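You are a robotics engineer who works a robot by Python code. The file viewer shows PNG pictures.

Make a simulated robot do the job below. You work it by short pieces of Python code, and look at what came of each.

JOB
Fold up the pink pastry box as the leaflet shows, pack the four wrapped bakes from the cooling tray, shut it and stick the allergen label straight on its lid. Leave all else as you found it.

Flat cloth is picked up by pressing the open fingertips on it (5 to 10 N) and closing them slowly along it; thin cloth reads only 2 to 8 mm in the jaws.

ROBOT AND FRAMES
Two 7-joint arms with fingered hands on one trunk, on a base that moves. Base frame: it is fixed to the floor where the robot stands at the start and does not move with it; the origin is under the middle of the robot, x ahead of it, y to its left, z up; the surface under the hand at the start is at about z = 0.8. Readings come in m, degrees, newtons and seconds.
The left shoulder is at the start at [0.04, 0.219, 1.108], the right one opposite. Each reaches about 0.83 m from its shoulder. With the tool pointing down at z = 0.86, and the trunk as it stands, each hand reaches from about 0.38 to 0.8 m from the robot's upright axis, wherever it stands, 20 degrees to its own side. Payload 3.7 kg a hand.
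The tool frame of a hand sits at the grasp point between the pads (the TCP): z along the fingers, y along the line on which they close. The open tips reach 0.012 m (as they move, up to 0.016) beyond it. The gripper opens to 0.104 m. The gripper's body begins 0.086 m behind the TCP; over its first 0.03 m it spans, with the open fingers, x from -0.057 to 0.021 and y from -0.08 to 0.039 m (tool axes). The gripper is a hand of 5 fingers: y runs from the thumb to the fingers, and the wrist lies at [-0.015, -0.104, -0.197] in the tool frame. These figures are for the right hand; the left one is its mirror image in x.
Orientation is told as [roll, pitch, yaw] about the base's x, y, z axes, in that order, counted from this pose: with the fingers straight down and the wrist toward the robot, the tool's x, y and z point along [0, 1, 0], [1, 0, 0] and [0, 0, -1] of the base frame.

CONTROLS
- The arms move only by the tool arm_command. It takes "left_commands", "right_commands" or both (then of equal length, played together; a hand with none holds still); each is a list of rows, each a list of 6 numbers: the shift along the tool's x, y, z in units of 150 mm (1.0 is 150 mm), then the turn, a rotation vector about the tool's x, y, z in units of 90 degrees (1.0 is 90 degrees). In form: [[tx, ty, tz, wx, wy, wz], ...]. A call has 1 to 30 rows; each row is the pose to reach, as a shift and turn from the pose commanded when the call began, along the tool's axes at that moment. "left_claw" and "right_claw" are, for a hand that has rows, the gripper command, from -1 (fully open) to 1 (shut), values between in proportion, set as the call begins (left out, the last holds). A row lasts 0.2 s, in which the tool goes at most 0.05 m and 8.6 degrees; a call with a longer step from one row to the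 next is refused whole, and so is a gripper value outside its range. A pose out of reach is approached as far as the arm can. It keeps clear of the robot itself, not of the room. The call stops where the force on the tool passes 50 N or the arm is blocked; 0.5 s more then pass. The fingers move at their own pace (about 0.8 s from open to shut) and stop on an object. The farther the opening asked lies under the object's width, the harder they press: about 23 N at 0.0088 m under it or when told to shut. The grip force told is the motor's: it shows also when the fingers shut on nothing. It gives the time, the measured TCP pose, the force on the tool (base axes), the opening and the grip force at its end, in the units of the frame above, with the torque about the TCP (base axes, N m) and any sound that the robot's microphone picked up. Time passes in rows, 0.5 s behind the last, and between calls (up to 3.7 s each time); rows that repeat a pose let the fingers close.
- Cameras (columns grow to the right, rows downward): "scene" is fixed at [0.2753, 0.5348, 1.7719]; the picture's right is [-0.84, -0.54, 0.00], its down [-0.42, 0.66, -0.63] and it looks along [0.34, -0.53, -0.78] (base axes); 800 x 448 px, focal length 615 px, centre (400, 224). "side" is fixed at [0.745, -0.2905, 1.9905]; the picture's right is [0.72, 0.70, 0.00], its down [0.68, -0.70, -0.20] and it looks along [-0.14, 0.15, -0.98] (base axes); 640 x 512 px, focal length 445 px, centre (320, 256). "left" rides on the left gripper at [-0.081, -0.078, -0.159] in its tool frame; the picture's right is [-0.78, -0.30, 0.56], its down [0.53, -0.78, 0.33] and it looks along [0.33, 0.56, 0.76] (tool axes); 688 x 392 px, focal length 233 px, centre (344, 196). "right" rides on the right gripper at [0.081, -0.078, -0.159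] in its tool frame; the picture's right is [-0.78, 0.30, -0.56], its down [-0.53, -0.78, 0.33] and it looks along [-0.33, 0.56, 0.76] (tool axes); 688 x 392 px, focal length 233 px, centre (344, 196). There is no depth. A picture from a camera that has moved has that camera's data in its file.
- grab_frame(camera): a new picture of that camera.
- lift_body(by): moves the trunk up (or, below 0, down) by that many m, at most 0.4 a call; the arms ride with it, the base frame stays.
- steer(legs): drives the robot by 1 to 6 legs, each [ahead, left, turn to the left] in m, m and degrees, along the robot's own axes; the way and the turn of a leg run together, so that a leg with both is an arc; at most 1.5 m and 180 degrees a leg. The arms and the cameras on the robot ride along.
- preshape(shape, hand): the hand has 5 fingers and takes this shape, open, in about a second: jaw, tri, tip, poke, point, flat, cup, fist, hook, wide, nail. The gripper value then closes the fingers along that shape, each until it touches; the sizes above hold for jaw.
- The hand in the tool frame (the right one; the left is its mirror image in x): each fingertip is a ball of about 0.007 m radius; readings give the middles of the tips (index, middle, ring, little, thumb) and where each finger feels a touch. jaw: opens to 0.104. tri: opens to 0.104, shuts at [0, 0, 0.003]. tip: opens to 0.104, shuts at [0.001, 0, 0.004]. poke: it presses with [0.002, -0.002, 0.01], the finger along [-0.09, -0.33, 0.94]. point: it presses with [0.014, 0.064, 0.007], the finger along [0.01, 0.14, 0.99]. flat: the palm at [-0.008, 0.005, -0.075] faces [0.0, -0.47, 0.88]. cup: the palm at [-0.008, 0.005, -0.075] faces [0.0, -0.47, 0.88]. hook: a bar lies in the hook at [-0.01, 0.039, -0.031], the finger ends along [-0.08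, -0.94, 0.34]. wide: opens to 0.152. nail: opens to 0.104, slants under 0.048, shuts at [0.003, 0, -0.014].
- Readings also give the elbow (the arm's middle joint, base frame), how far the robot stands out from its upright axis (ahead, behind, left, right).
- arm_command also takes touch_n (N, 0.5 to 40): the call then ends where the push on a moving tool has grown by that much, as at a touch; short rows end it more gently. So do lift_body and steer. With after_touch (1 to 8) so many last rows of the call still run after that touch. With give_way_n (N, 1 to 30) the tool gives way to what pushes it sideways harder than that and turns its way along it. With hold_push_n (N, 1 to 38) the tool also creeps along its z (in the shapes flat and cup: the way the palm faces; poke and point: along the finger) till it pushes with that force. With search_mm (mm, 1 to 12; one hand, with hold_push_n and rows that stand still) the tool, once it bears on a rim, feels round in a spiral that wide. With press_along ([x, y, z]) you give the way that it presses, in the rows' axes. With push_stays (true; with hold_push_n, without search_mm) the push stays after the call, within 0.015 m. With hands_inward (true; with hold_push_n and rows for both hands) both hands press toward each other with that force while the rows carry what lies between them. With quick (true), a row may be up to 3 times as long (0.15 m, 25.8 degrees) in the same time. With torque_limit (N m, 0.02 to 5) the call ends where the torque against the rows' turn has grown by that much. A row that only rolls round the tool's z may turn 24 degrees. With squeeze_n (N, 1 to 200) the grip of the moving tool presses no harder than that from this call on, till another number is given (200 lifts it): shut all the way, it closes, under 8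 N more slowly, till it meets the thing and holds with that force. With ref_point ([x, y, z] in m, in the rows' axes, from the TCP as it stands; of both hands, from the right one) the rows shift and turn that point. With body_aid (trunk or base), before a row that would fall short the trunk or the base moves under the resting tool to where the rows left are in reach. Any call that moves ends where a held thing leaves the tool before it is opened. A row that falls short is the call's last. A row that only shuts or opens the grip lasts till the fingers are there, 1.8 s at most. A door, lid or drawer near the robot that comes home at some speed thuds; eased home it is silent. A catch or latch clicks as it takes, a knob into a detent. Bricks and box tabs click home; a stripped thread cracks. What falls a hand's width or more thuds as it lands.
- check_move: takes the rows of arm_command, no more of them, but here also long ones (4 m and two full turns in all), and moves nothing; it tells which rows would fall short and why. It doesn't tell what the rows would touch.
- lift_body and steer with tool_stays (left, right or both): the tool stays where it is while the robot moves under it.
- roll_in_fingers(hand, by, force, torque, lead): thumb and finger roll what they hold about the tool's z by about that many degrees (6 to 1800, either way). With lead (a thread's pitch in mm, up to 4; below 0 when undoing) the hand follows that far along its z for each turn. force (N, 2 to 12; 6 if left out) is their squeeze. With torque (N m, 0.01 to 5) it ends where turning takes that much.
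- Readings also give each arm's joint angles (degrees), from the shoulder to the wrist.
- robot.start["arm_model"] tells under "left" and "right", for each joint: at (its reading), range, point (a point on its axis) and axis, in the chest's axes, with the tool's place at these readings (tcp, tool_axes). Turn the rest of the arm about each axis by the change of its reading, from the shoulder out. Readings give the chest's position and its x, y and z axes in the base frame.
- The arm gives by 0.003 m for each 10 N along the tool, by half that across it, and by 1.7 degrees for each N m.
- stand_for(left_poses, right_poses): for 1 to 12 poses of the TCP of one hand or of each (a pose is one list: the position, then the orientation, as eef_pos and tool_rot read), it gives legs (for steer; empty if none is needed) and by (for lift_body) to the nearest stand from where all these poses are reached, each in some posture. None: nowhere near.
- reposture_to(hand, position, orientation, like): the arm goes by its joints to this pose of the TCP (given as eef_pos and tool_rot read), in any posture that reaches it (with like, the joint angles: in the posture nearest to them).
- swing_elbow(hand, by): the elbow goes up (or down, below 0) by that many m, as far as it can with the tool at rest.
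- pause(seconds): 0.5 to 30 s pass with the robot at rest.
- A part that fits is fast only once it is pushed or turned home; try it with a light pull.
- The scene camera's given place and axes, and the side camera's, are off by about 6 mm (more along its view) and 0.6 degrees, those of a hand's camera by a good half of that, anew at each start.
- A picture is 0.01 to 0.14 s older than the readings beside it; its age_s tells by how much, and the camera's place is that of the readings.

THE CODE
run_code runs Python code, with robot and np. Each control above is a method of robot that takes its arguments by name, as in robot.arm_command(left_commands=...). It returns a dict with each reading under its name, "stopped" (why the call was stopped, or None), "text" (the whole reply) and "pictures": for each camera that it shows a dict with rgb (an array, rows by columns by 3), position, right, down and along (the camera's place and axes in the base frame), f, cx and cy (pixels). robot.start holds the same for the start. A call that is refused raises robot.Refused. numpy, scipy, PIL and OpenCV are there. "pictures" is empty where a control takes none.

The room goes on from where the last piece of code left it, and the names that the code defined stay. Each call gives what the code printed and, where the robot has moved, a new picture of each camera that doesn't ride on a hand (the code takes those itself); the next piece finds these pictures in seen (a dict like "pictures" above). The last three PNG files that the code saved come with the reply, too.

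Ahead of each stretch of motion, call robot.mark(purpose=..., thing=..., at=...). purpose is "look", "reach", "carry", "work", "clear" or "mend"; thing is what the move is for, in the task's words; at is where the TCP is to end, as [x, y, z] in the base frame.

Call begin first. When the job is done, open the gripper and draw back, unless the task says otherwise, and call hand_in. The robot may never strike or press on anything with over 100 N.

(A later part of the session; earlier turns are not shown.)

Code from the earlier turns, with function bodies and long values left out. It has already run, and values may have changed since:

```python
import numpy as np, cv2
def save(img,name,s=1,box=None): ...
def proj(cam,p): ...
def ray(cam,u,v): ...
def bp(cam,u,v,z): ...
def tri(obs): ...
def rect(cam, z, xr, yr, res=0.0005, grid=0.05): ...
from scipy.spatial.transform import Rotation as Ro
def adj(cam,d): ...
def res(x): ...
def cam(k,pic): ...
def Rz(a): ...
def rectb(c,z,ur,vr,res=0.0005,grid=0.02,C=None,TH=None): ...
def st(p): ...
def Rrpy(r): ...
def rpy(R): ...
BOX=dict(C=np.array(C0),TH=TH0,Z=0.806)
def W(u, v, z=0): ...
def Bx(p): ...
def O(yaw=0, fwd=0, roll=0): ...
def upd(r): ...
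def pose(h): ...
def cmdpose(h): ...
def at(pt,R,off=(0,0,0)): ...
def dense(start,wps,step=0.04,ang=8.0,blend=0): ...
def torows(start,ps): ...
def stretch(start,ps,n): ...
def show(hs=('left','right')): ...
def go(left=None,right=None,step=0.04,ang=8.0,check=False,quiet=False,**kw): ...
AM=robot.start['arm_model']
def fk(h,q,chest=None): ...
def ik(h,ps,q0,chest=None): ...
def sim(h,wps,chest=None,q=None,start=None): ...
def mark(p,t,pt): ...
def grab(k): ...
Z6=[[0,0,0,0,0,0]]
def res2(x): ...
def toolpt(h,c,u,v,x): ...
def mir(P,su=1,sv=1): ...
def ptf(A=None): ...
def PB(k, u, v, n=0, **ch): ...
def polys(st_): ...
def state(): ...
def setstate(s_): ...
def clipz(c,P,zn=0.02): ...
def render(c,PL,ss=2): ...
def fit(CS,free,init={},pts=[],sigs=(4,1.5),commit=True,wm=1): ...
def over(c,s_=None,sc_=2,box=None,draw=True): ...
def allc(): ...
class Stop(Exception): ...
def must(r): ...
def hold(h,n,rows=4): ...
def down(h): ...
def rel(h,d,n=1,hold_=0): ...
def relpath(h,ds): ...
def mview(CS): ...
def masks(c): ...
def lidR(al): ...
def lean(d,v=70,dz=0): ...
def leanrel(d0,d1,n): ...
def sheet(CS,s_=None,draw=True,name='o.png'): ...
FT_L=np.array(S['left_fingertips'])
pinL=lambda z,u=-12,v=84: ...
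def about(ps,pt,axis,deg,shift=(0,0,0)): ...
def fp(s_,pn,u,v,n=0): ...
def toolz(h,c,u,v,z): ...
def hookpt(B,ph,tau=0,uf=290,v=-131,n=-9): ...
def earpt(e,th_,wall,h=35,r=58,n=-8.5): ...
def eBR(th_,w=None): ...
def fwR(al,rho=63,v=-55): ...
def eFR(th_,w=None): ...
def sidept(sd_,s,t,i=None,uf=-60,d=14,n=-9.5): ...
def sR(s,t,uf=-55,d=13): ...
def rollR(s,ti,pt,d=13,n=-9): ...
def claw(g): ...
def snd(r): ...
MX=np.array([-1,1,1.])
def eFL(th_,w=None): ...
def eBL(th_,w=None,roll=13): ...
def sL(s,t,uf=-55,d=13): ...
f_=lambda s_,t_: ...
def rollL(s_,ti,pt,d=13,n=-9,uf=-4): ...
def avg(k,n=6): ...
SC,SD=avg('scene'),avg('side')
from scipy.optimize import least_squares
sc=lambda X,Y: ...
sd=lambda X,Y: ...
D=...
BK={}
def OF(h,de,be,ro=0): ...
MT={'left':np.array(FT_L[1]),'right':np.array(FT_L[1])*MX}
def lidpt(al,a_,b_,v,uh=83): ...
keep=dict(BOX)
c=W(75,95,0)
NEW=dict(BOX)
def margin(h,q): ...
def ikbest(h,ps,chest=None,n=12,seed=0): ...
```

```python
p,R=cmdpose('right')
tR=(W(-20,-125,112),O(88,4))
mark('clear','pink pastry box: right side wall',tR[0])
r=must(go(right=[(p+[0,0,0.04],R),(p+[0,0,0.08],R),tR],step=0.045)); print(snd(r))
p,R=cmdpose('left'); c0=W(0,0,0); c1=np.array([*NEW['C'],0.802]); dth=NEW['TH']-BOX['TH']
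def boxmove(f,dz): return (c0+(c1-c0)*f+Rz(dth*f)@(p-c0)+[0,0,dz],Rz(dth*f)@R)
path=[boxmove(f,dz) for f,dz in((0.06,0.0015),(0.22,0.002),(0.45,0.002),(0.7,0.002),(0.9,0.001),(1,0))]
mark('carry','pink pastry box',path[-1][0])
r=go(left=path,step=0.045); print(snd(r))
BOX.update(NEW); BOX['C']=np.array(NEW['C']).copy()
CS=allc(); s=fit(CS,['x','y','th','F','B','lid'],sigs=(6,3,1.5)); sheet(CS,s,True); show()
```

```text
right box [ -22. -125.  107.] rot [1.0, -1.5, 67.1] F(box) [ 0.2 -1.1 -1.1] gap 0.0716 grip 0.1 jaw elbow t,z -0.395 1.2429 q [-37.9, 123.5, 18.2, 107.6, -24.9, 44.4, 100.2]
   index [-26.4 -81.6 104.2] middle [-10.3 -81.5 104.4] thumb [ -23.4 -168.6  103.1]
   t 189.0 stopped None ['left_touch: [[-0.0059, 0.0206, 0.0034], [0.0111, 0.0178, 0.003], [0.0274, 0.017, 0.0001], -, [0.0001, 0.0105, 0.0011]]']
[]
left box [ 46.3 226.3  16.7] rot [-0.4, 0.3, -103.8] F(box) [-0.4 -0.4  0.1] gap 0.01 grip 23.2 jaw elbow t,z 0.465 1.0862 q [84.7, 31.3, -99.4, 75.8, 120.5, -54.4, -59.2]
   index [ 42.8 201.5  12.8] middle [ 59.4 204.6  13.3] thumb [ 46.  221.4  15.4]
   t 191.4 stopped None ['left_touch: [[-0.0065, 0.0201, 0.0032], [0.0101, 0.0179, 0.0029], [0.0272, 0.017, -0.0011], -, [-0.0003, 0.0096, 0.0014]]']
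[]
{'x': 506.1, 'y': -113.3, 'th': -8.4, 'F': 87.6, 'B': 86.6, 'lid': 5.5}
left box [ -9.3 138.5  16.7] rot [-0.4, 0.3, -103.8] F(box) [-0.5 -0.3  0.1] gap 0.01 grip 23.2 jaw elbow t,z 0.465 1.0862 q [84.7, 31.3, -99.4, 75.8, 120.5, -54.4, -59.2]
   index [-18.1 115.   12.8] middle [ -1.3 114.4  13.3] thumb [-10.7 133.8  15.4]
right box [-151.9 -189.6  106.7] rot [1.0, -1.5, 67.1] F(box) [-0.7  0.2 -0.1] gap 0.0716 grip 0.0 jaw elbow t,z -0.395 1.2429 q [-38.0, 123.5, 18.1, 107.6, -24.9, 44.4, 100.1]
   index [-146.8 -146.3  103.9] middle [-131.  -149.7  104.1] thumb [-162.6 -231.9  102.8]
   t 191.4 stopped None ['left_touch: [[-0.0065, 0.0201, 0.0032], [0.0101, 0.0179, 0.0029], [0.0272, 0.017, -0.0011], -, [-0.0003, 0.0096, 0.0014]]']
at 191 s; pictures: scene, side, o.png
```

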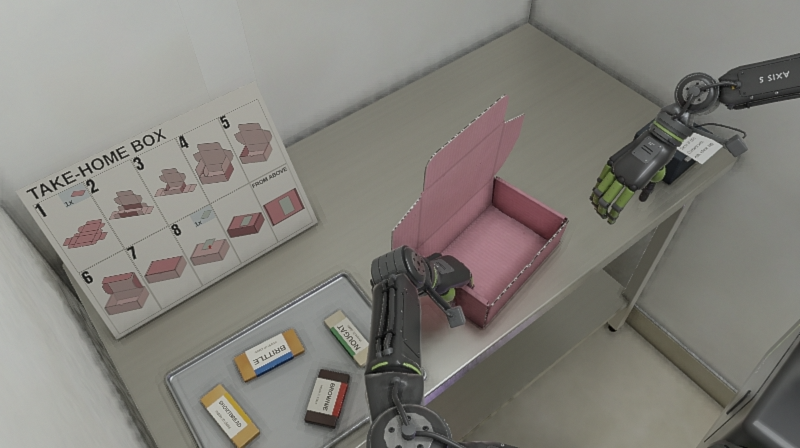

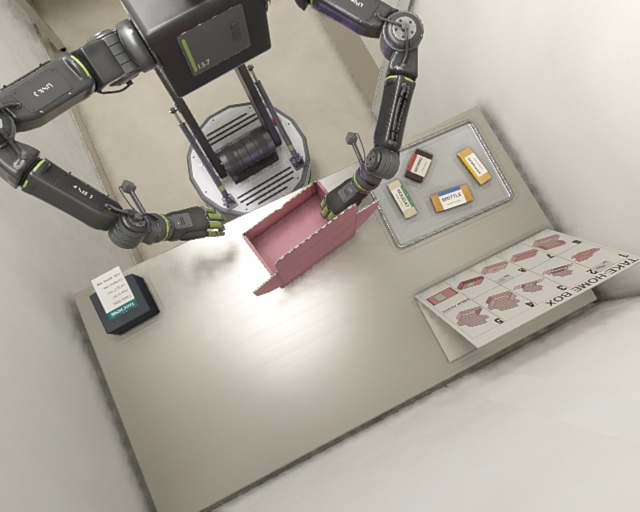

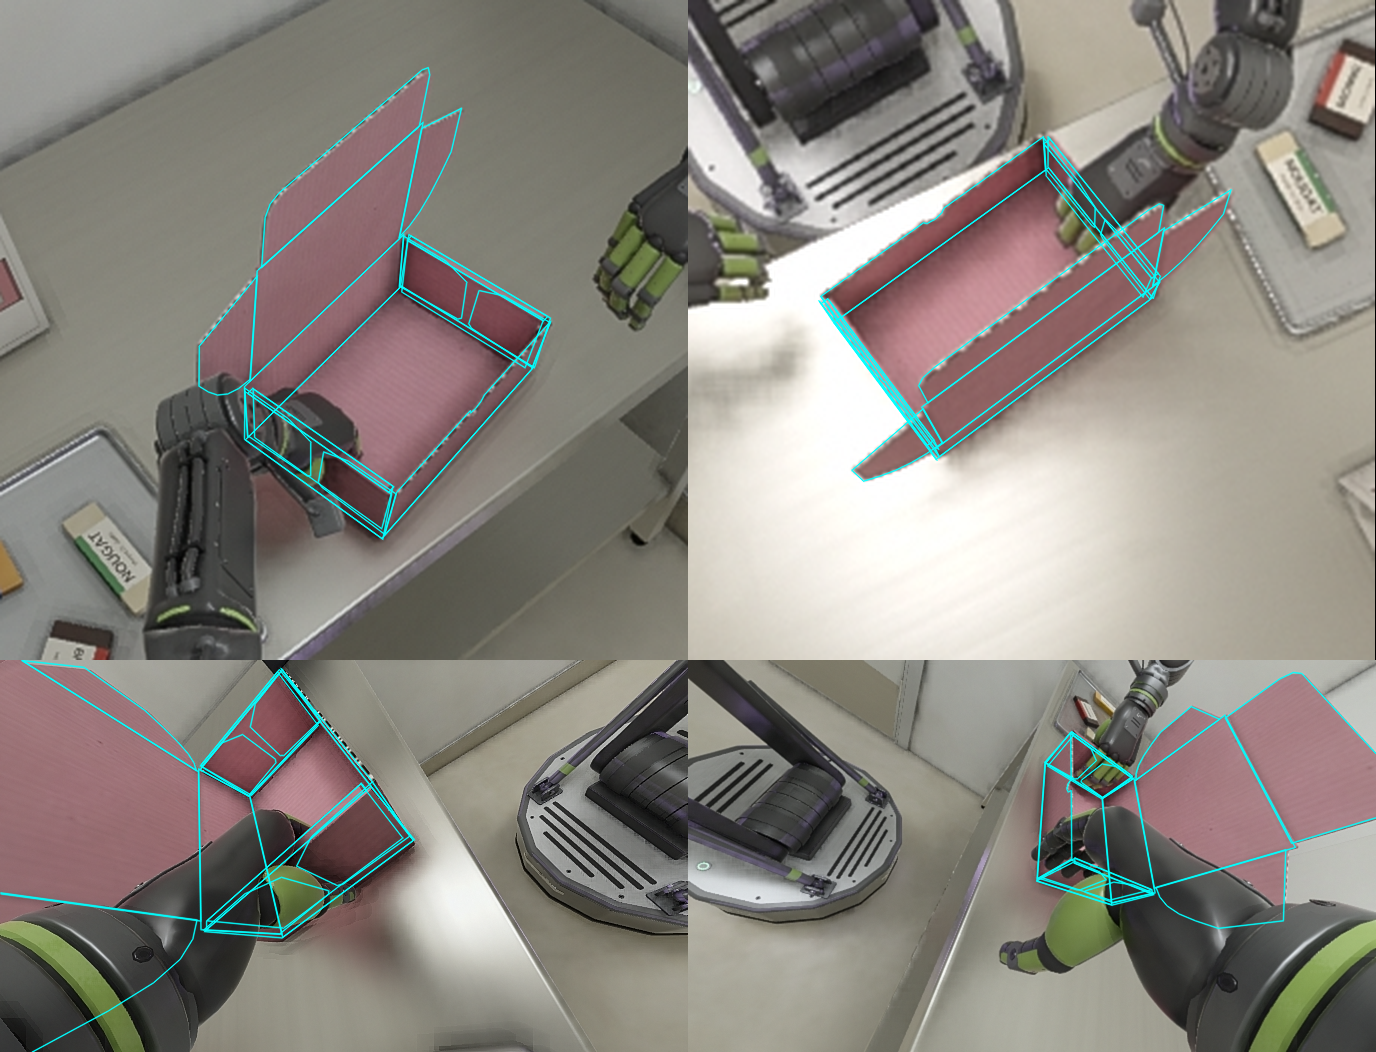

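```python
def OB(yaw,fwd=0,roll=0): return O(yaw-np.degrees(BOX['TH']),fwd,roll)
def gpose(k,z,length=False,dx=0.004,flip=0):
    b=BK[k]; y=b['ang']+(0 if length else 90)+flip; R=OB(y,-1); p=b['c']-R@[dx,0,0]; p=p.copy(); p[2]=z; return p,R
BK['BRITTLE']['ang']=-115.8
g=gpose('BRITTLE',0.852)
p,R=cmdpose('left'); d=Rz(BOX['TH'])@np.array([0,-0.001,0])
mark('clear','pink pastry box',p+[0,0,0.1])
seq=[(p+2*d-[0,0,0.002],R),(p+5*d-[0,0,0.002],R),(p+8*d+[0,0,0.004],R),(p+8*d+[0,0,0.045],R),(p+8*d+[0,0,0.09],R)]
seq2=[(W(-5,175,118),O(-88,0)),(W(25,275,112),O(-62,0)),(W(120,375,80),O(-30,0)),g]
sim('left',seq[-1:]+seq2); 
r=go(left=seq,left_claw=claw(66),step=0.048); print(snd(r)); must(r)
mark('reach','brittle',gpose('BRITTLE',0.815)[0])
r=must(go(left=seq2,step=0.048,ang=8.5)); print(snd(r))
CS=allc(); s=fit(CS,['x','y','th','F','B','lid']); sheet(CS,s,True)
def drawbk(c,sc_=2,box=None):
    im=over(c,None,sc_,box,False); x0,y0=(box or (0,0))[:2]
    for k,b in BK.items():
        an=np.radians(b['ang']); e1=np.array([np.cos(an),np.sin(an),0])*b['L']/2; e2=np.array([-np.sin(an),np.cos(an),0])*b['W']/2
        Q=clipz(c,np.array([b['c']+i*e1+j*e2 for i,j in((1,1),(1,-1),(-1,-1),(-1,1))]))
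        if len(Q)>2: cv2.polylines(im,[np.round(((proj(c,Q)+0.5-[x0,y0])*sc_-0.5)*16).astype(np.int32)],True,(0,255,255),1,cv2.LINE_AA,4)
    return im
save(drawbk(CS['left']),'a.png')
```

```text
left [ 94.  31. -97.  78. 123. -61. -53.] err 0.0 elbow [0.39 0.35 1.13] t 0.47
left [ 96.  39. -98.  83. 122. -59. -48.] err 0.0 elbow [0.38 0.4  1.13] t 0.50
left [  99.   52. -103.   88.  113.  -51.  -30.] err 0.0 elbow [0.34 0.46 1.14] t 0.55
left [  97.   49. -109.   69.  106.  -42.  -11.] err 0.0 elbow [0.35 0.45 1.13] t 0.54
left [  93.   42. -110.   53.  106.  -40.   -5.] err 0.0 elbow [0.37 0.41 1.12] t 0.51
left box [ -9.7 129.5 106.5] rot [-0.3, 0.5, -103.8] F(box) [-1.3 -1.5  0.1] gap 0.0657 grip 0.1 jaw elbow t,z 0.47 1.125 q [93.9, 31.7, -97.0, 78.7, 122.7, -60.9, -52.5]
   index [-18.9  90.2 102.5] middle [ -3.   88.7 102. ] thumb [ -6.  170.2 104.2]
   t 192.9 stopped None ['heard: click, click']
['heard: click, click']
left box [163.1 402.8  50.8] rot [0.0, 1.0, -25.5] F(box) [ 0.6 -0.1  0.1] gap 0.0655 grip 0.0 jaw elbow t,z 0.511 1.125 q [94.4, 41.9, -114.3, 53.8, 108.7, -38.9, -5.0]
   index [199.7 385.8  46.4] middle [204.4 401.1  46. ] thumb [124.  414.7  48.8]
   t 196.3 stopped None []
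[]
{'x': 504.4, 'y': -114.4, 'th': -8.1, 'F': 89.7, 'B': 82.1, 'lid': 11.6}
at 196 s; pictures: scene, side, o.png, a.png
```

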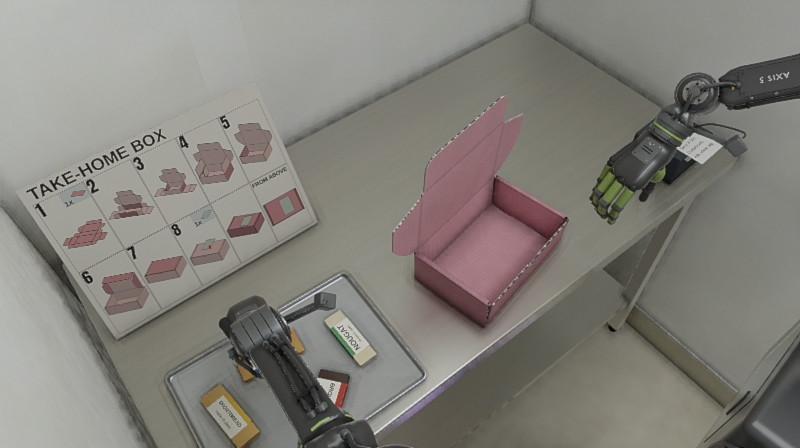

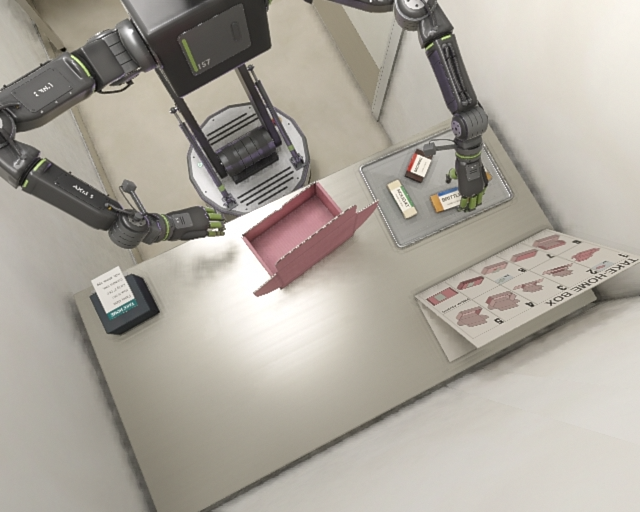

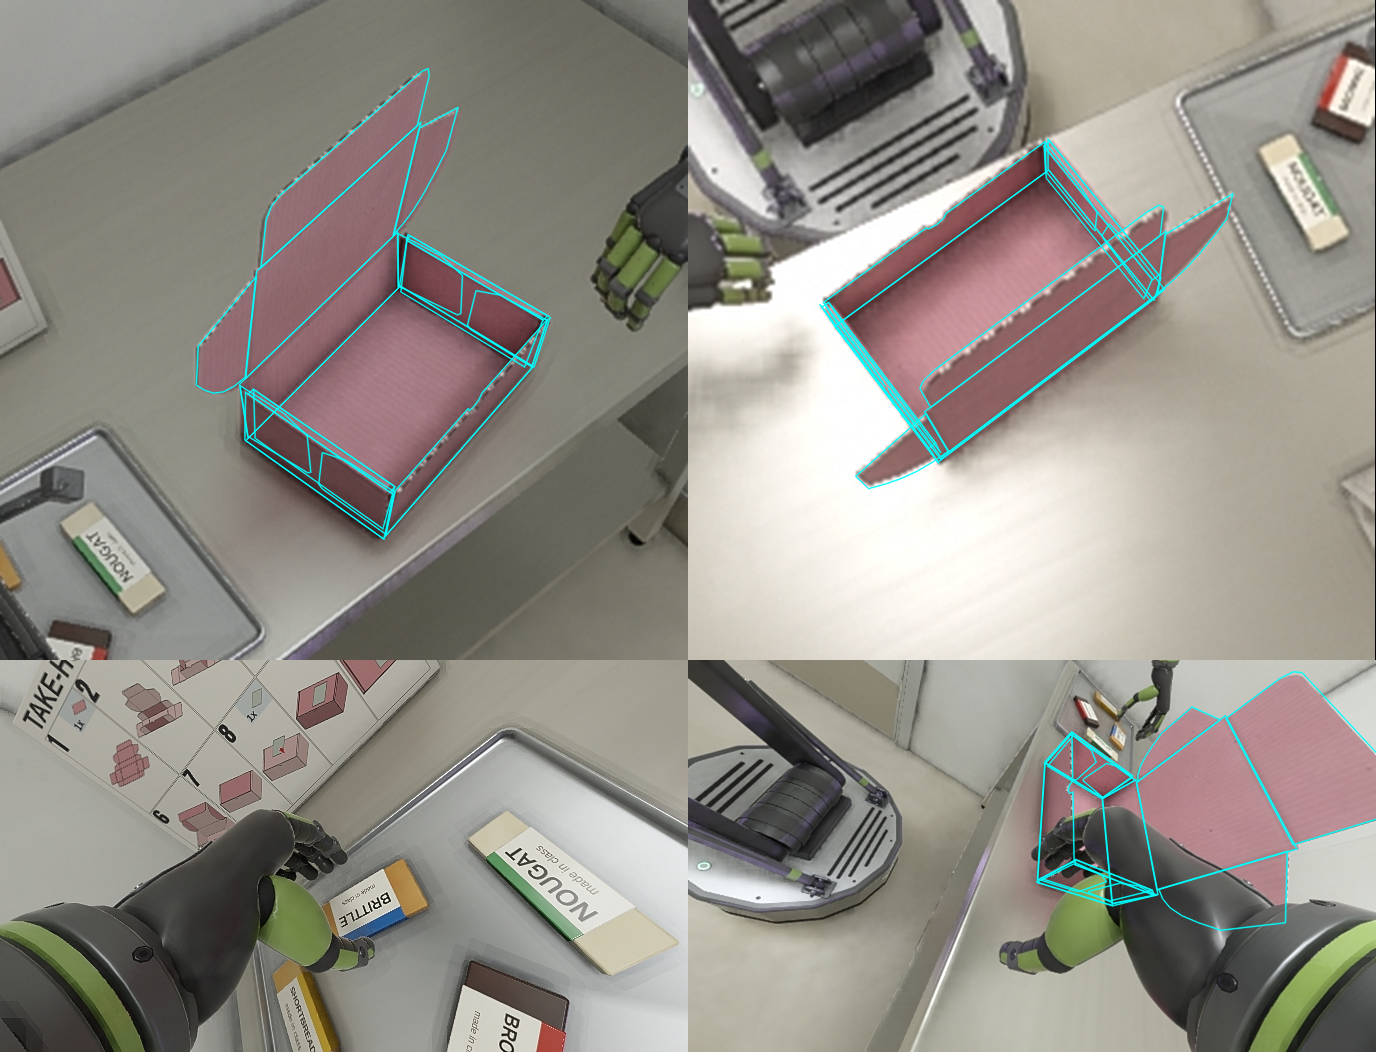

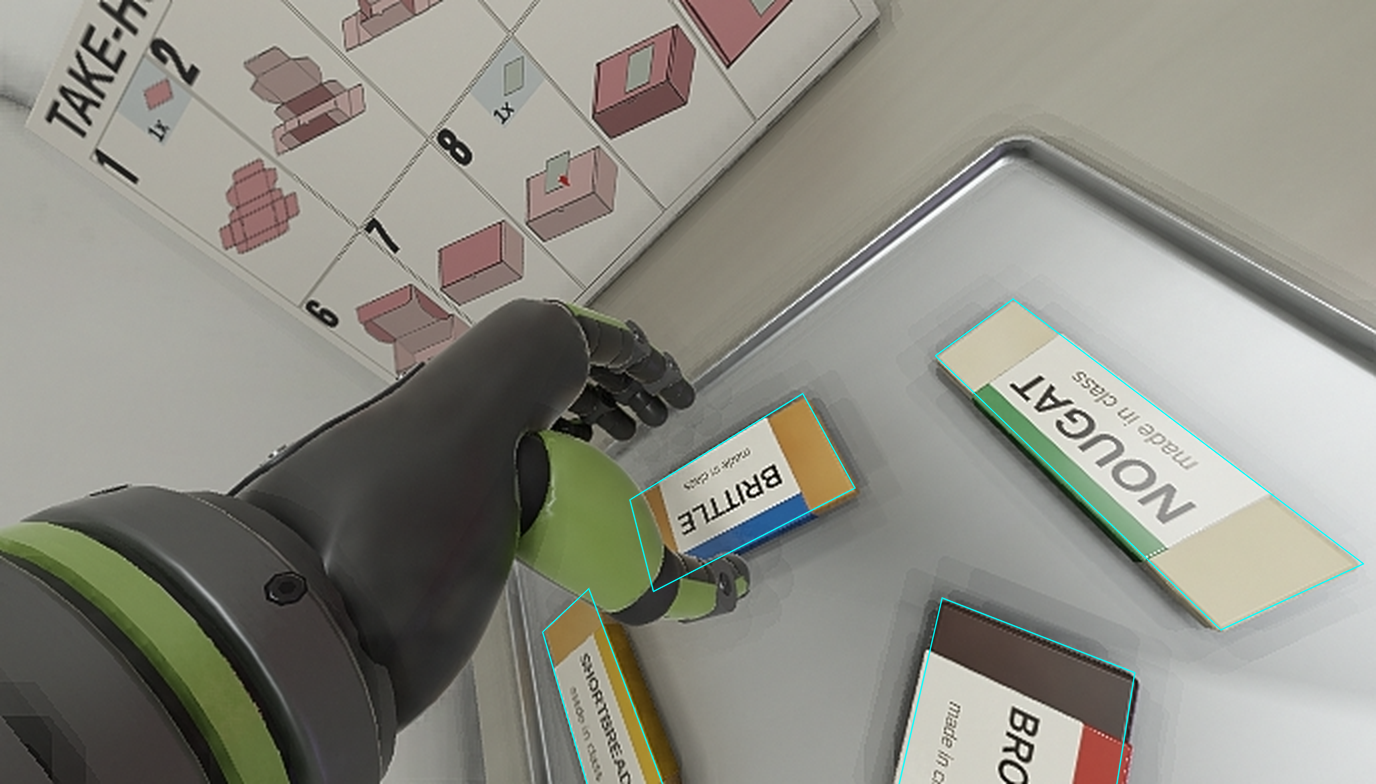

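```python
def gpose(k,z,length=False,dx=0.004,flip=0,pt=0.5):
    b=BK[k]; y=b['ang']+(0 if length else 90)+flip; R=OB(y,pt); p=(b['c']-R@[dx,0,0]).copy(); p[2]=z; return p,R
r=must(go(left=[gpose('BRITTLE',0.824)],step=0.03))
r=go(left=[gpose('BRITTLE',0.811)],step=0.004,touch_n=3); print(r['left_eef_pos'],r.get('left_touch'))
r=upd(robot.arm_command(left_commands=rel('left',(0,0,0.8),1,1),left_claw=1,squeeze_n=12)); show(['left']); print(r['left_eef_pos'])
save(drawbk(grab('left')),'a.png')
```

```text
left box [164.6 403.9  21.4] rot [0.0, -0.8, -26.0] F(box) [0.5 0.2 0.5] gap 0.0655 grip 0.1 jaw elbow t,z 0.516 1.1087 q [90.7, 42.8, -113.3, 54.8, 107.6, -34.1, -5.5]
   index [201.  386.3  18.3] middle [206.  401.5  17.9] thumb [125.8 416.3  18.1]
   t 197.7 stopped None []
left box [166.  404.5  13.9] rot [-0.1, -0.5, -25.8] F(box) [-0.5  0.4  2. ] gap 0.0686 grip 0.1 jaw elbow t,z 0.511 1.1035 q [89.4, 42.0, -112.6, 53.3, 107.7, -34.0, -5.9]
   index [202.5 387.1  10.6] middle [207.4 402.3  10.1] thumb [127.1 416.8  10.8]
   t 199.1 stopped stopped in row 4 (left hand): the force on the tool changed by as much as was asked; the commanded pose now lies on the row's line, as far along as the tool got ['left_touch: [-, -, -, -, [-0.0036, -0.0457, 0.0115]]']
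[0.7258, 0.2626, 0.8159] [None, None, None, None, [-0.0036, -0.0457, 0.0115]]
left box [166.1 404.5  13.8] rot [-0.1, -0.5, -25.8] F(box) [ 0.7  0.8 -0.5] gap 0.0423 grip 11.5 jaw elbow t,z 0.512 1.1005 q [89.4, 42.0, -112.5, 53.2, 107.7, -34.1, -6.0]
   index [188.4 391.2   9.8] middle [193.7 407.5   9.9] thumb [132.3 413.7  10.2]
   t 200.8 stopped None ['left_touch: [[-0.0065, 0.0204, 0.0053], [0.0119, 0.02, 0.0047], [0.0264, 0.0193, 0.0009], -, [-0.001, -0.0301, 0.0024]]']
[0.7259, 0.2626, 0.8158]
at 201 s; pictures: scene, side, a.png
```

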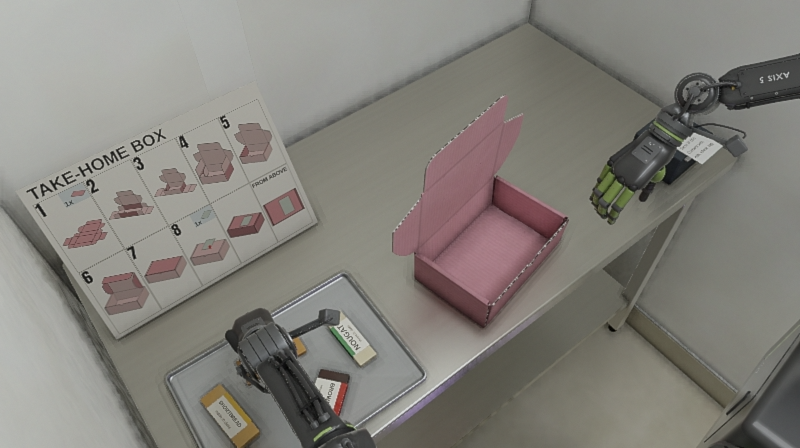

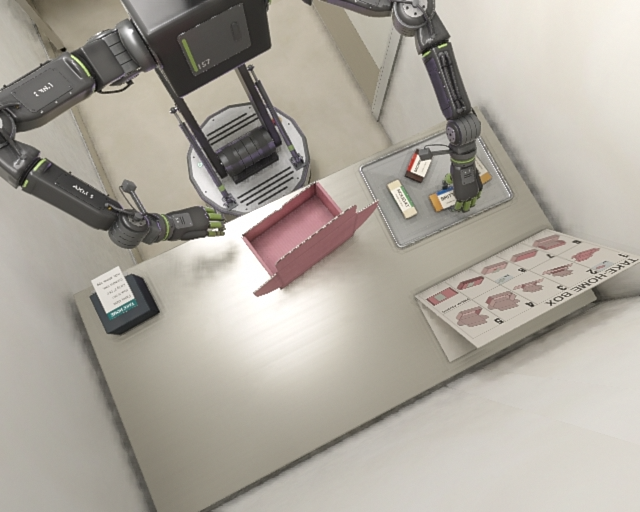

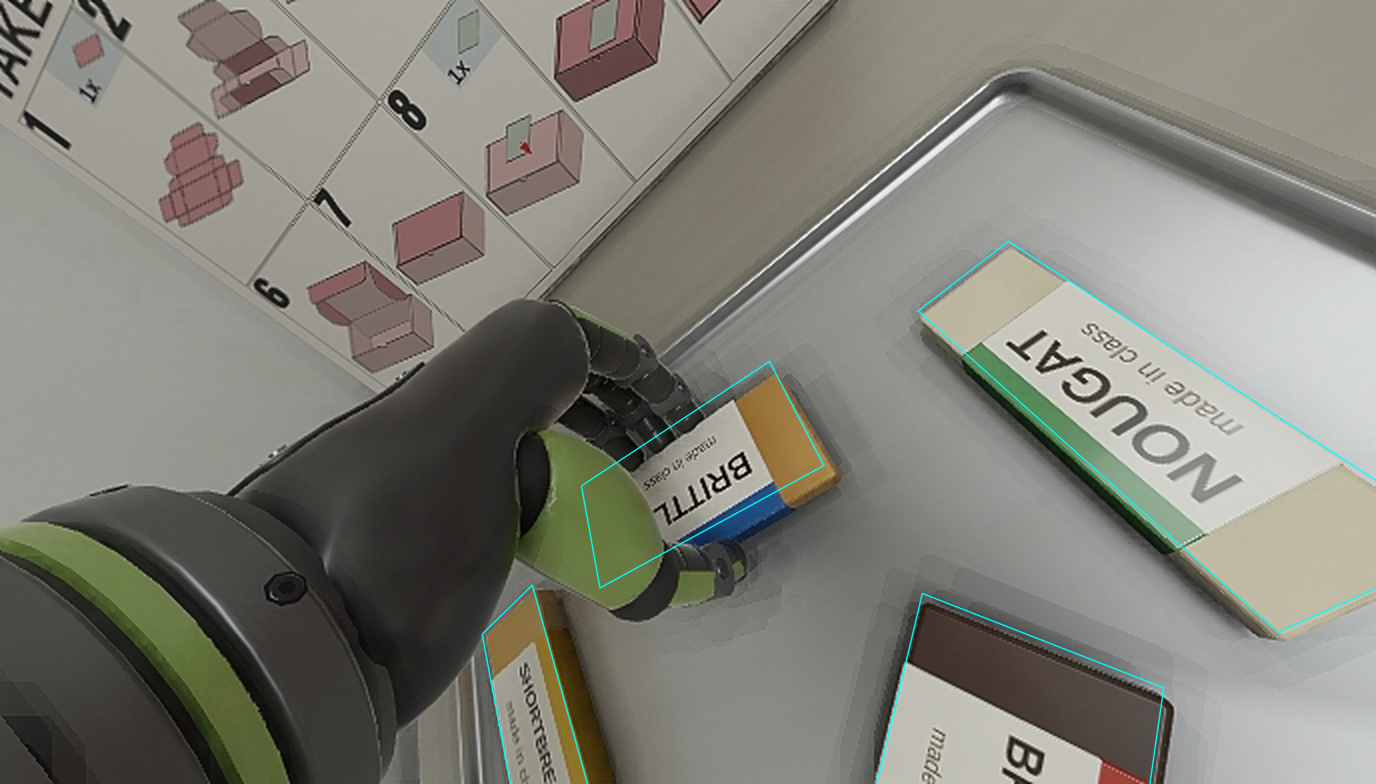

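```python
CS=allc(); s=fit(CS,['x','y','th'],dict(F=88,B=86.4,lid=7)); 
p,R=cmdpose('left'); Rp=O(0,0.5)
seq=[(p+[-0.003,-0.002,0.02],R),(W(120,365,75),O(-13,.5)),(W(30,265,112),O(-6,.5)),(W(-2,170,116),Rp),(W(0,55,112),Rp),(W(6,22,80),Rp),(W(10,12,45),Rp),(W(11,12,20),Rp)]
sim('left',seq[1::2]); go(left=seq,check=True)
mark('carry','brittle',W(11,12,12))
r=must(go(left=seq,step=0.045)); print(snd(r))
r=go(left=[(W(11,12,8),Rp)],step=0.004,touch_n=2.5); print(r['left_eef_pos'])
CS=allc(); sheet(CS,None,False)
```

```text
{'x': 507.6, 'y': -115.3, 'th': -8.3}
left [ 104.   47. -121.   77.   87.  -37.   27.] err 0.0 elbow [0.35 0.44 1.16] t 0.53
left [ 111.   31. -116.  108.   63.  -66.   91.] err 0.0 elbow [0.38 0.36 1.21] t 0.47
left [ 103.    5. -113.   86.   65.  -69.   95.] err 0.0 elbow [0.39 0.21 1.17] t 0.33
left [  96.    1. -116.   80.   60.  -65.   98.] err 0.0 elbow [0.39 0.19 1.14] t 0.31
17 rows: every row is in reach
left fingertips at the last pose, as now bent (base frame): [[0.544, -0.114, 0.819], [0.547, -0.097, 0.819], [0.548, -0.082, 0.822], [0.548, -0.066, 0.835], [0.486, -0.101, 0.819]]
left box [10.6 13.6 20.6] rot [0.1, -0.6, -8.1] F(box) [ 0.3 -0.1 -0.3] gap 0.0392 grip 12.2 jaw elbow t,z 0.318 1.1457 q [97.7, 1.6, -118.0, 81.5, 60.8, -63.8, 99.3]
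   index [34.7  7.9 17.5] middle [34.  25.1 17.1] thumb [-25.1  13.5  16.9]
   t 205.3 stopped None ['left_touch: [[-0.0058, 0.0196, 0.0038], [0.0109, 0.0195, 0.0037], [0.0269, 0.019, 0.0018], -, [0.0009, -0.0316, 0.0025]]']
[]
left box [12.1 11.6 13.8] rot [0.1, -0.5, -8.2] F(box) [-0.2 -0.7  0.7] gap 0.0392 grip 12.2 jaw elbow t,z 0.31 1.1383 q [96.6, 1.1, -118.1, 80.4, 60.2, -63.4, 99.1]
   index [36.2  5.8 10.7] middle [35.5 23.  10.2] thumb [-23.8  12.7  10.3]
   t 206.7 stopped stopped in row 4 (left hand): the force on the tool changed by as much as was asked; the commanded pose now lies on the row's line, as far along as the tool got ['left_touch: [[-0.0064, 0.0186, 0.004], [0.0109, 0.0192, 0.0037], [0.0266, 0.0185, 0.0021], -, [0.0003, -0.0312, 0.0037]]']
[0.5212, -0.1056, 0.8158]
at 207 s; pictures: scene, side, o.png
```

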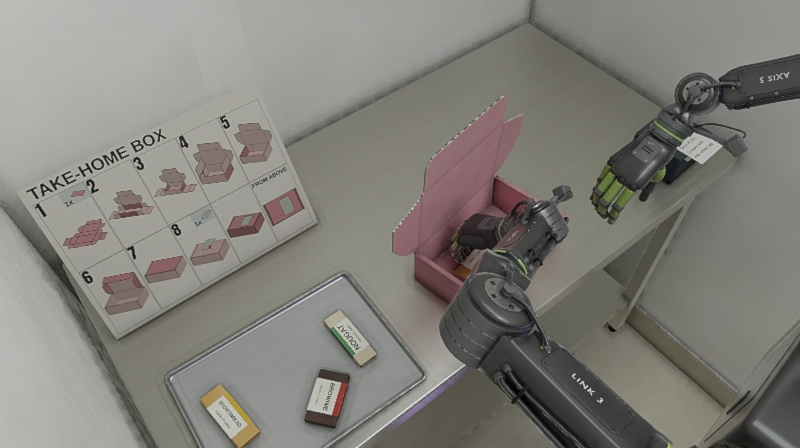

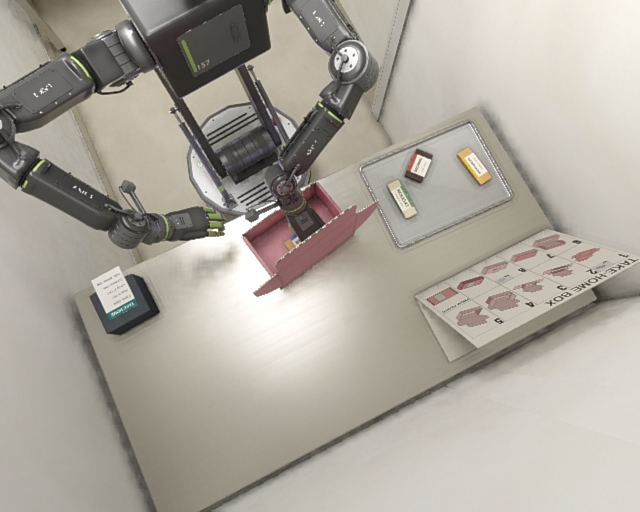

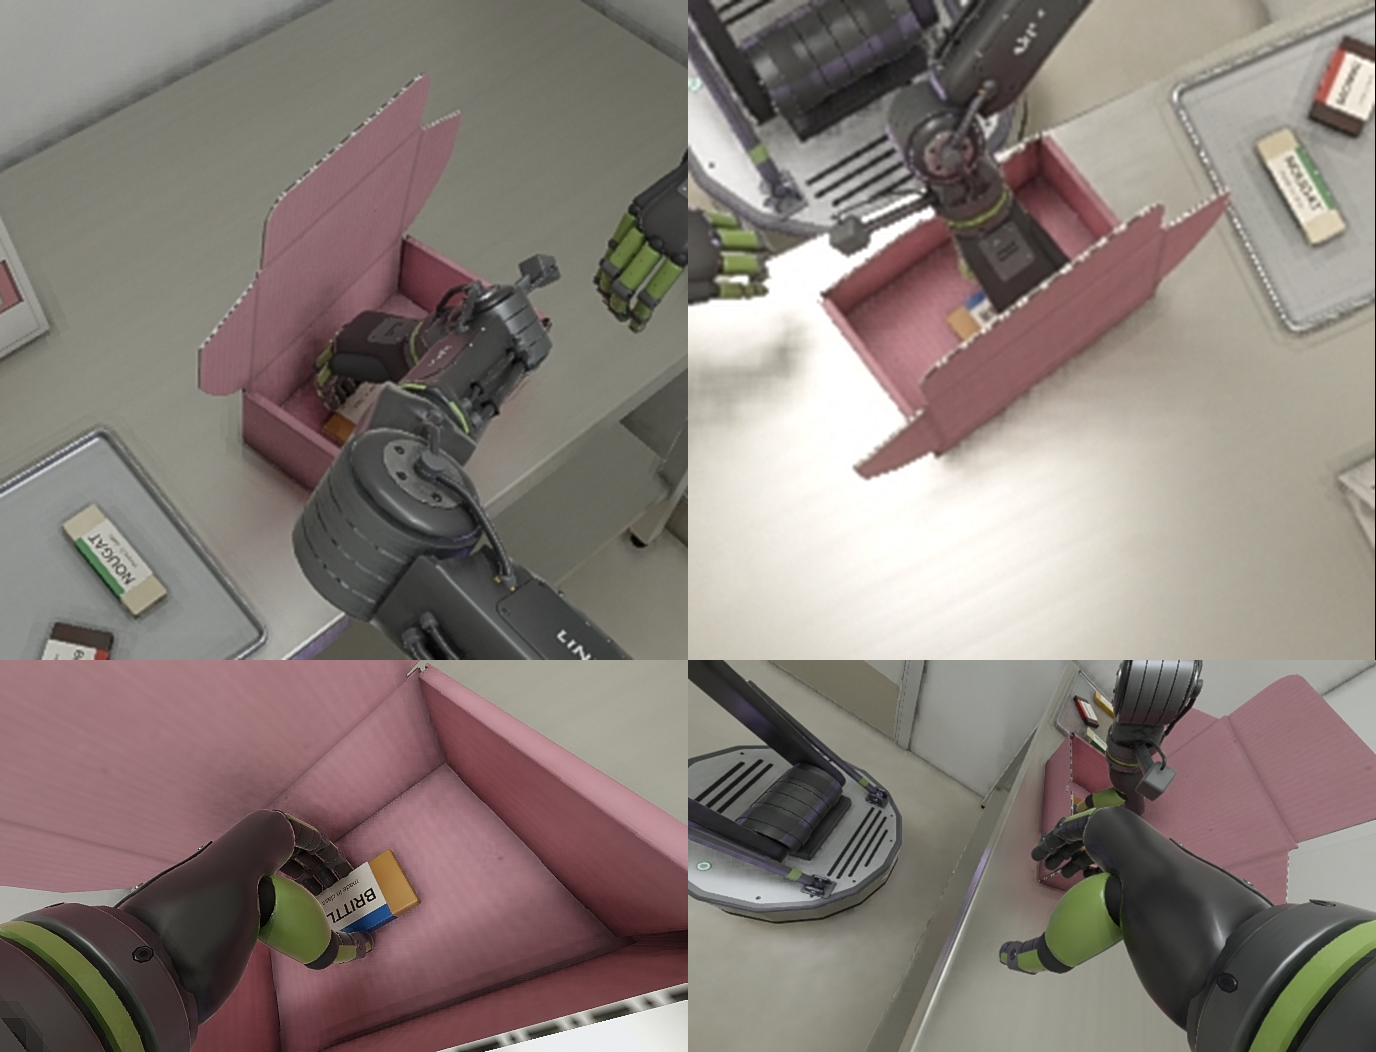

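```python
p,R=cmdpose('left'); b=Bx(p); print(b)
mark('clear','brittle',W(2,30,112))
seq=[(W(b[0]-3,b[1],b[2]+0.5),R),(W(b[0]-5,b[1],b[2]+3),R),(W(5,14,50),Rp),(W(2,25,90),Rp),(W(-2,65,112),Rp)]
r=must(go(left=seq,left_claw=claw(65),step=0.048)); print(snd(r))
g=lambda z: gpose('BROWNIE',z)
print(Bx(g(0.8163)[0]))
seq=[(W(-2,180,114),O(8,.5)),(W(20,310,85),O(22,.5)),g(0.850),g(0.826),g(0.8163)]
mark('reach','brownie',g(0.8163)[0])
sim('left',seq[1::3])
r=must(go(left=seq,step=0.048))
CS=allc(); save(drawbk(CS['left']),'a.png'); sheet(CS,None,False)
```

```text
[12.09122589 11.60749737 13.8       ]
left box [ -1.3  65.7 109.8] rot [0.1, -0.6, -8.2] F(box) [ 0.4  0.3 -0.2] gap 0.0659 grip 0.1 jaw elbow t,z 0.373 1.205 q [109.0, 13.2, -113.6, 95.8, 67.2, -68.6, 95.3]
   index [ 38.3  60.2 106.9] middle [ 38.5  77.  106.2] thumb [-42.5  65.7 106.7]
   t 208.7 stopped None []
[]
[ 36.05117904 393.72731074  14.3       ]
left [ 112.   44. -124.  107.   60.  -69.   98.] err 0.0 elbow [0.35 0.43 1.19] t 0.52
left [ 105.   50. -129.  100.   52.  -61.  100.] err 0.0 elbow [0.34 0.45 1.15] t 0.54
left box [ 36.2 392.2  14.5] rot [-0.1, -0.2, 20.1] F(box) [0.6 0.4 0.2] gap 0.0659 grip 0.0 jaw elbow t,z 0.548 1.1382 q [101.2, 52.0, -123.7, 99.9, 51.1, -62.9, 97.7]
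   index [ 73.8 406.1  11.3] middle [ 66.  421.   10.6] thumb [  0.  372.7  11.7]
   t 211.7 stopped None []
at 212 s; pictures: scene, side, a.png, o.png
```

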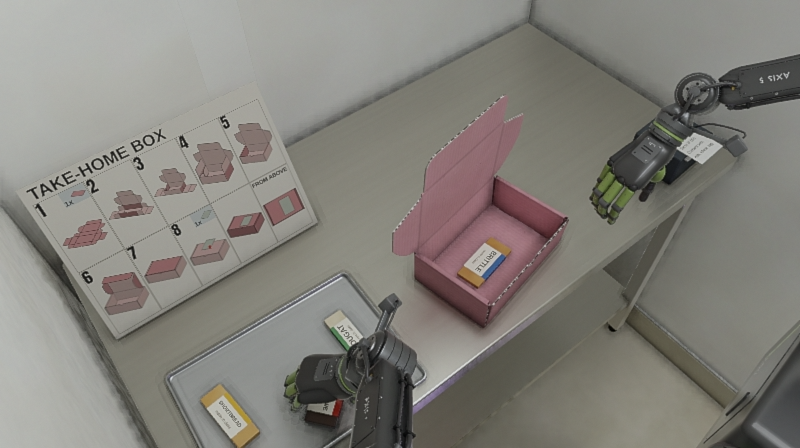

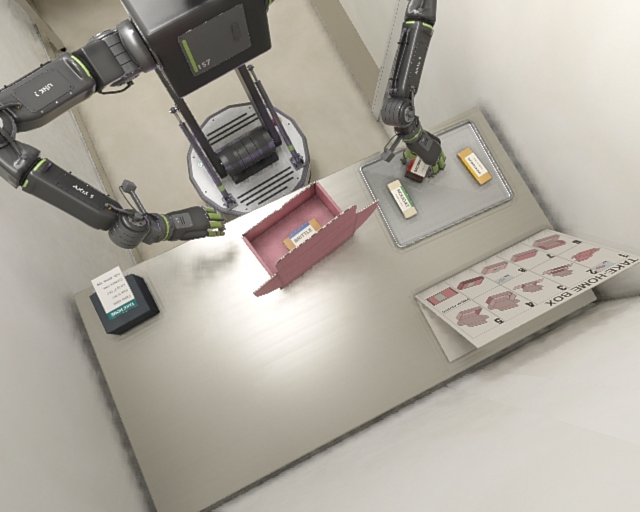

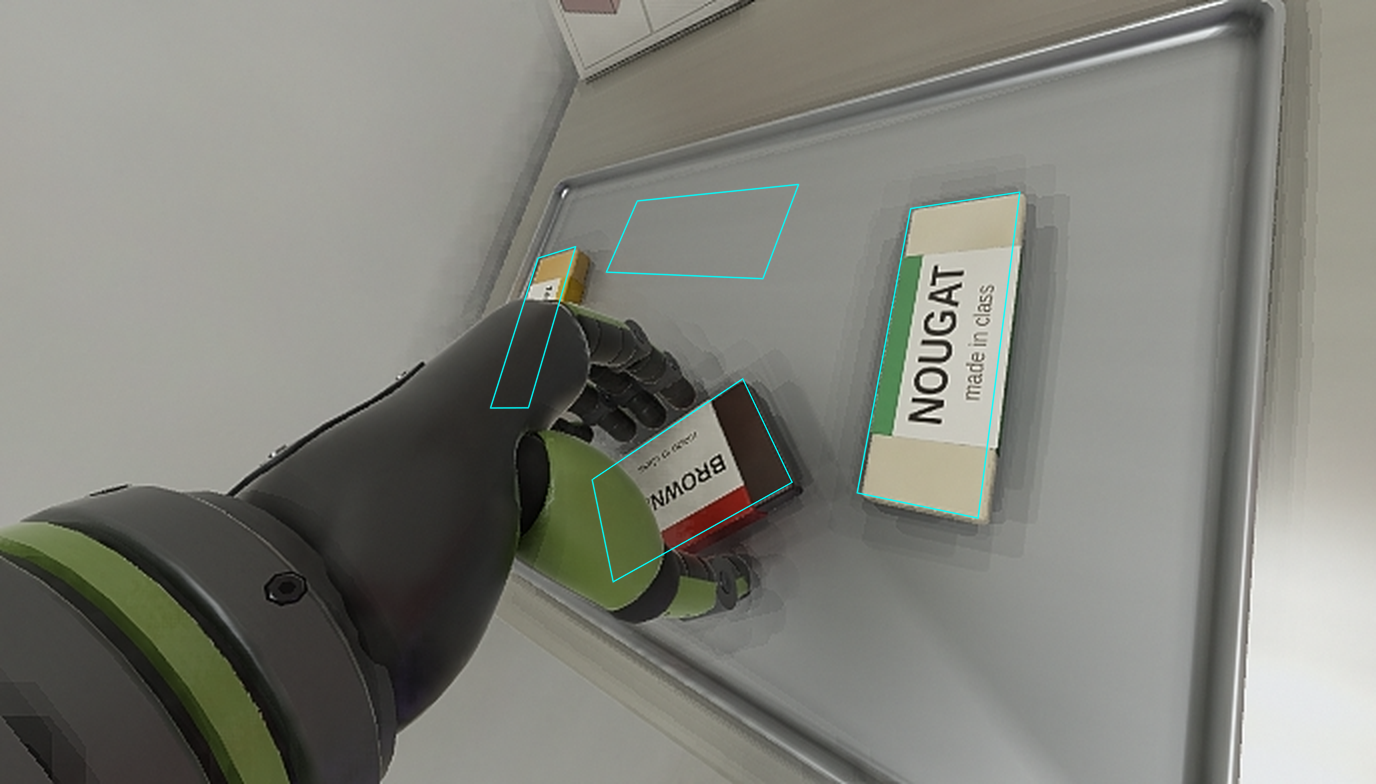

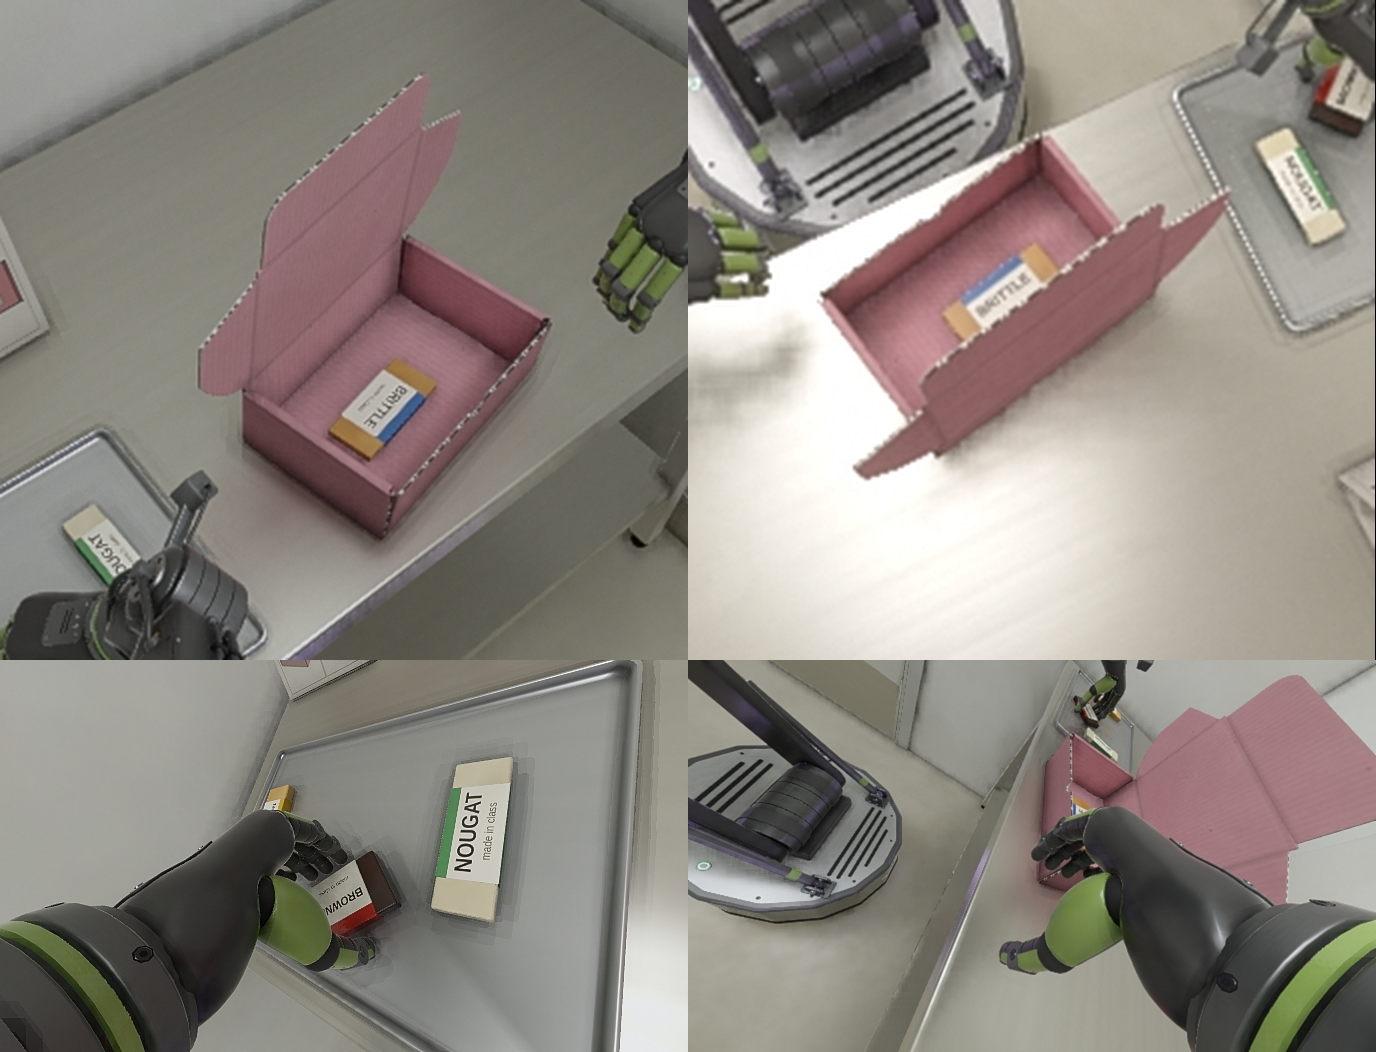

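```python
r=upd(robot.arm_command(left_commands=Z6*1,left_claw=1,squeeze_n=12)); show(['left'])
tc=r['left_touch']; assert tc[4] is not None and tc[1] is not None
yc=(tc[4][1]+tc[1][1])/2*1000; print('bake centre y',yc)
p,R=cmdpose('left'); u1=6-yc
seq=[(p+[0,-0.003,0.02],R),(W(22,335,78),O(20,.5)),(W(3,255,112),O(10,.5)),(W(-2,170,116),O(3,.5)),(W(0,55,112),Rp),(W(5,22,82),Rp),(W(u1-1,12,52),Rp),(W(u1,12,30),Rp)]
mark('carry','brownie',W(u1,12,24))
r=must(go(left=seq,step=0.045)); print(snd(r))
r=go(left=[(W(u1,12,19),Rp)],step=0.004,touch_n=2.5); print(r['left_eef_pos'])
CS=allc(); sheet(CS,None,False)
```

```text
left box [ 36.4 392.8  14.2] rot [-0.1, -0.2, 20.1] F(box) [-0.3 -0.3 -0.5] gap 0.0467 grip 11.9 jaw elbow t,z 0.546 1.1414 q [101.2, 52.1, -123.7, 99.8, 51.2, -62.8, 97.6]
   index [ 65.4 402.2  10.7] middle [ 58.  416.9  10.4] thumb [  7.7 375.6  11.1]
   t 213.0 stopped None ['left_touch: [[-0.0061, 0.025, 0.0035], [0.0114, 0.0238, 0.0046], [0.0271, 0.0246, -0.0002], -, [-0.001, -0.0272, 0.0031]]']
bake centre y -1.6999999999999984
left box [10.3 10.8 31.7] rot [0.2, -0.4, -8.1] F(box) [-0.2  0.1  0.2] gap 0.045 grip 12.4 jaw elbow t,z 0.319 1.1395 q [96.5, 2.5, -114.3, 81.6, 59.7, -66.7, 97.2]
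   index [39.6  5.3 27.8] middle [39.2 21.9 28. ] thumb [-22.8  11.   29. ]
   t 216.9 stopped None ['left_touch: [[-0.0065, 0.025, 0.0043], [0.0115, 0.0239, 0.0039], [0.027, 0.024, -0.0006], -, [-0.0006, -0.0269, 0.0031]]']
[]
left box [ 8.1 10.9 23.8] rot [0.1, -0.4, -8.1] F(box) [0.2 0.6 1.3] gap 0.045 grip 12.4 jaw elbow t,z 0.318 1.1347 q [95.7, 2.6, -114.5, 82.0, 58.6, -66.7, 98.0]
   index [37.5  5.4 19.9] middle [37.  22.  20.1] thumb [-24.9  11.1  21.1]
   t 218.2 stopped stopped in row 4 (left hand): the force on the tool changed by as much as was asked; the commanded pose now lies on the row's line, as far along as the tool got ['left_touch: [[-0.0066, 0.0246, 0.0036], [0.0119, 0.0242, 0.0039], [0.0266, 0.0245, 0.0003], -, [-0.0007, -0.0291, 0.0027]]']
[0.5172, -0.1057, 0.8258]
at 218 s; pictures: scene, side, o.png
```

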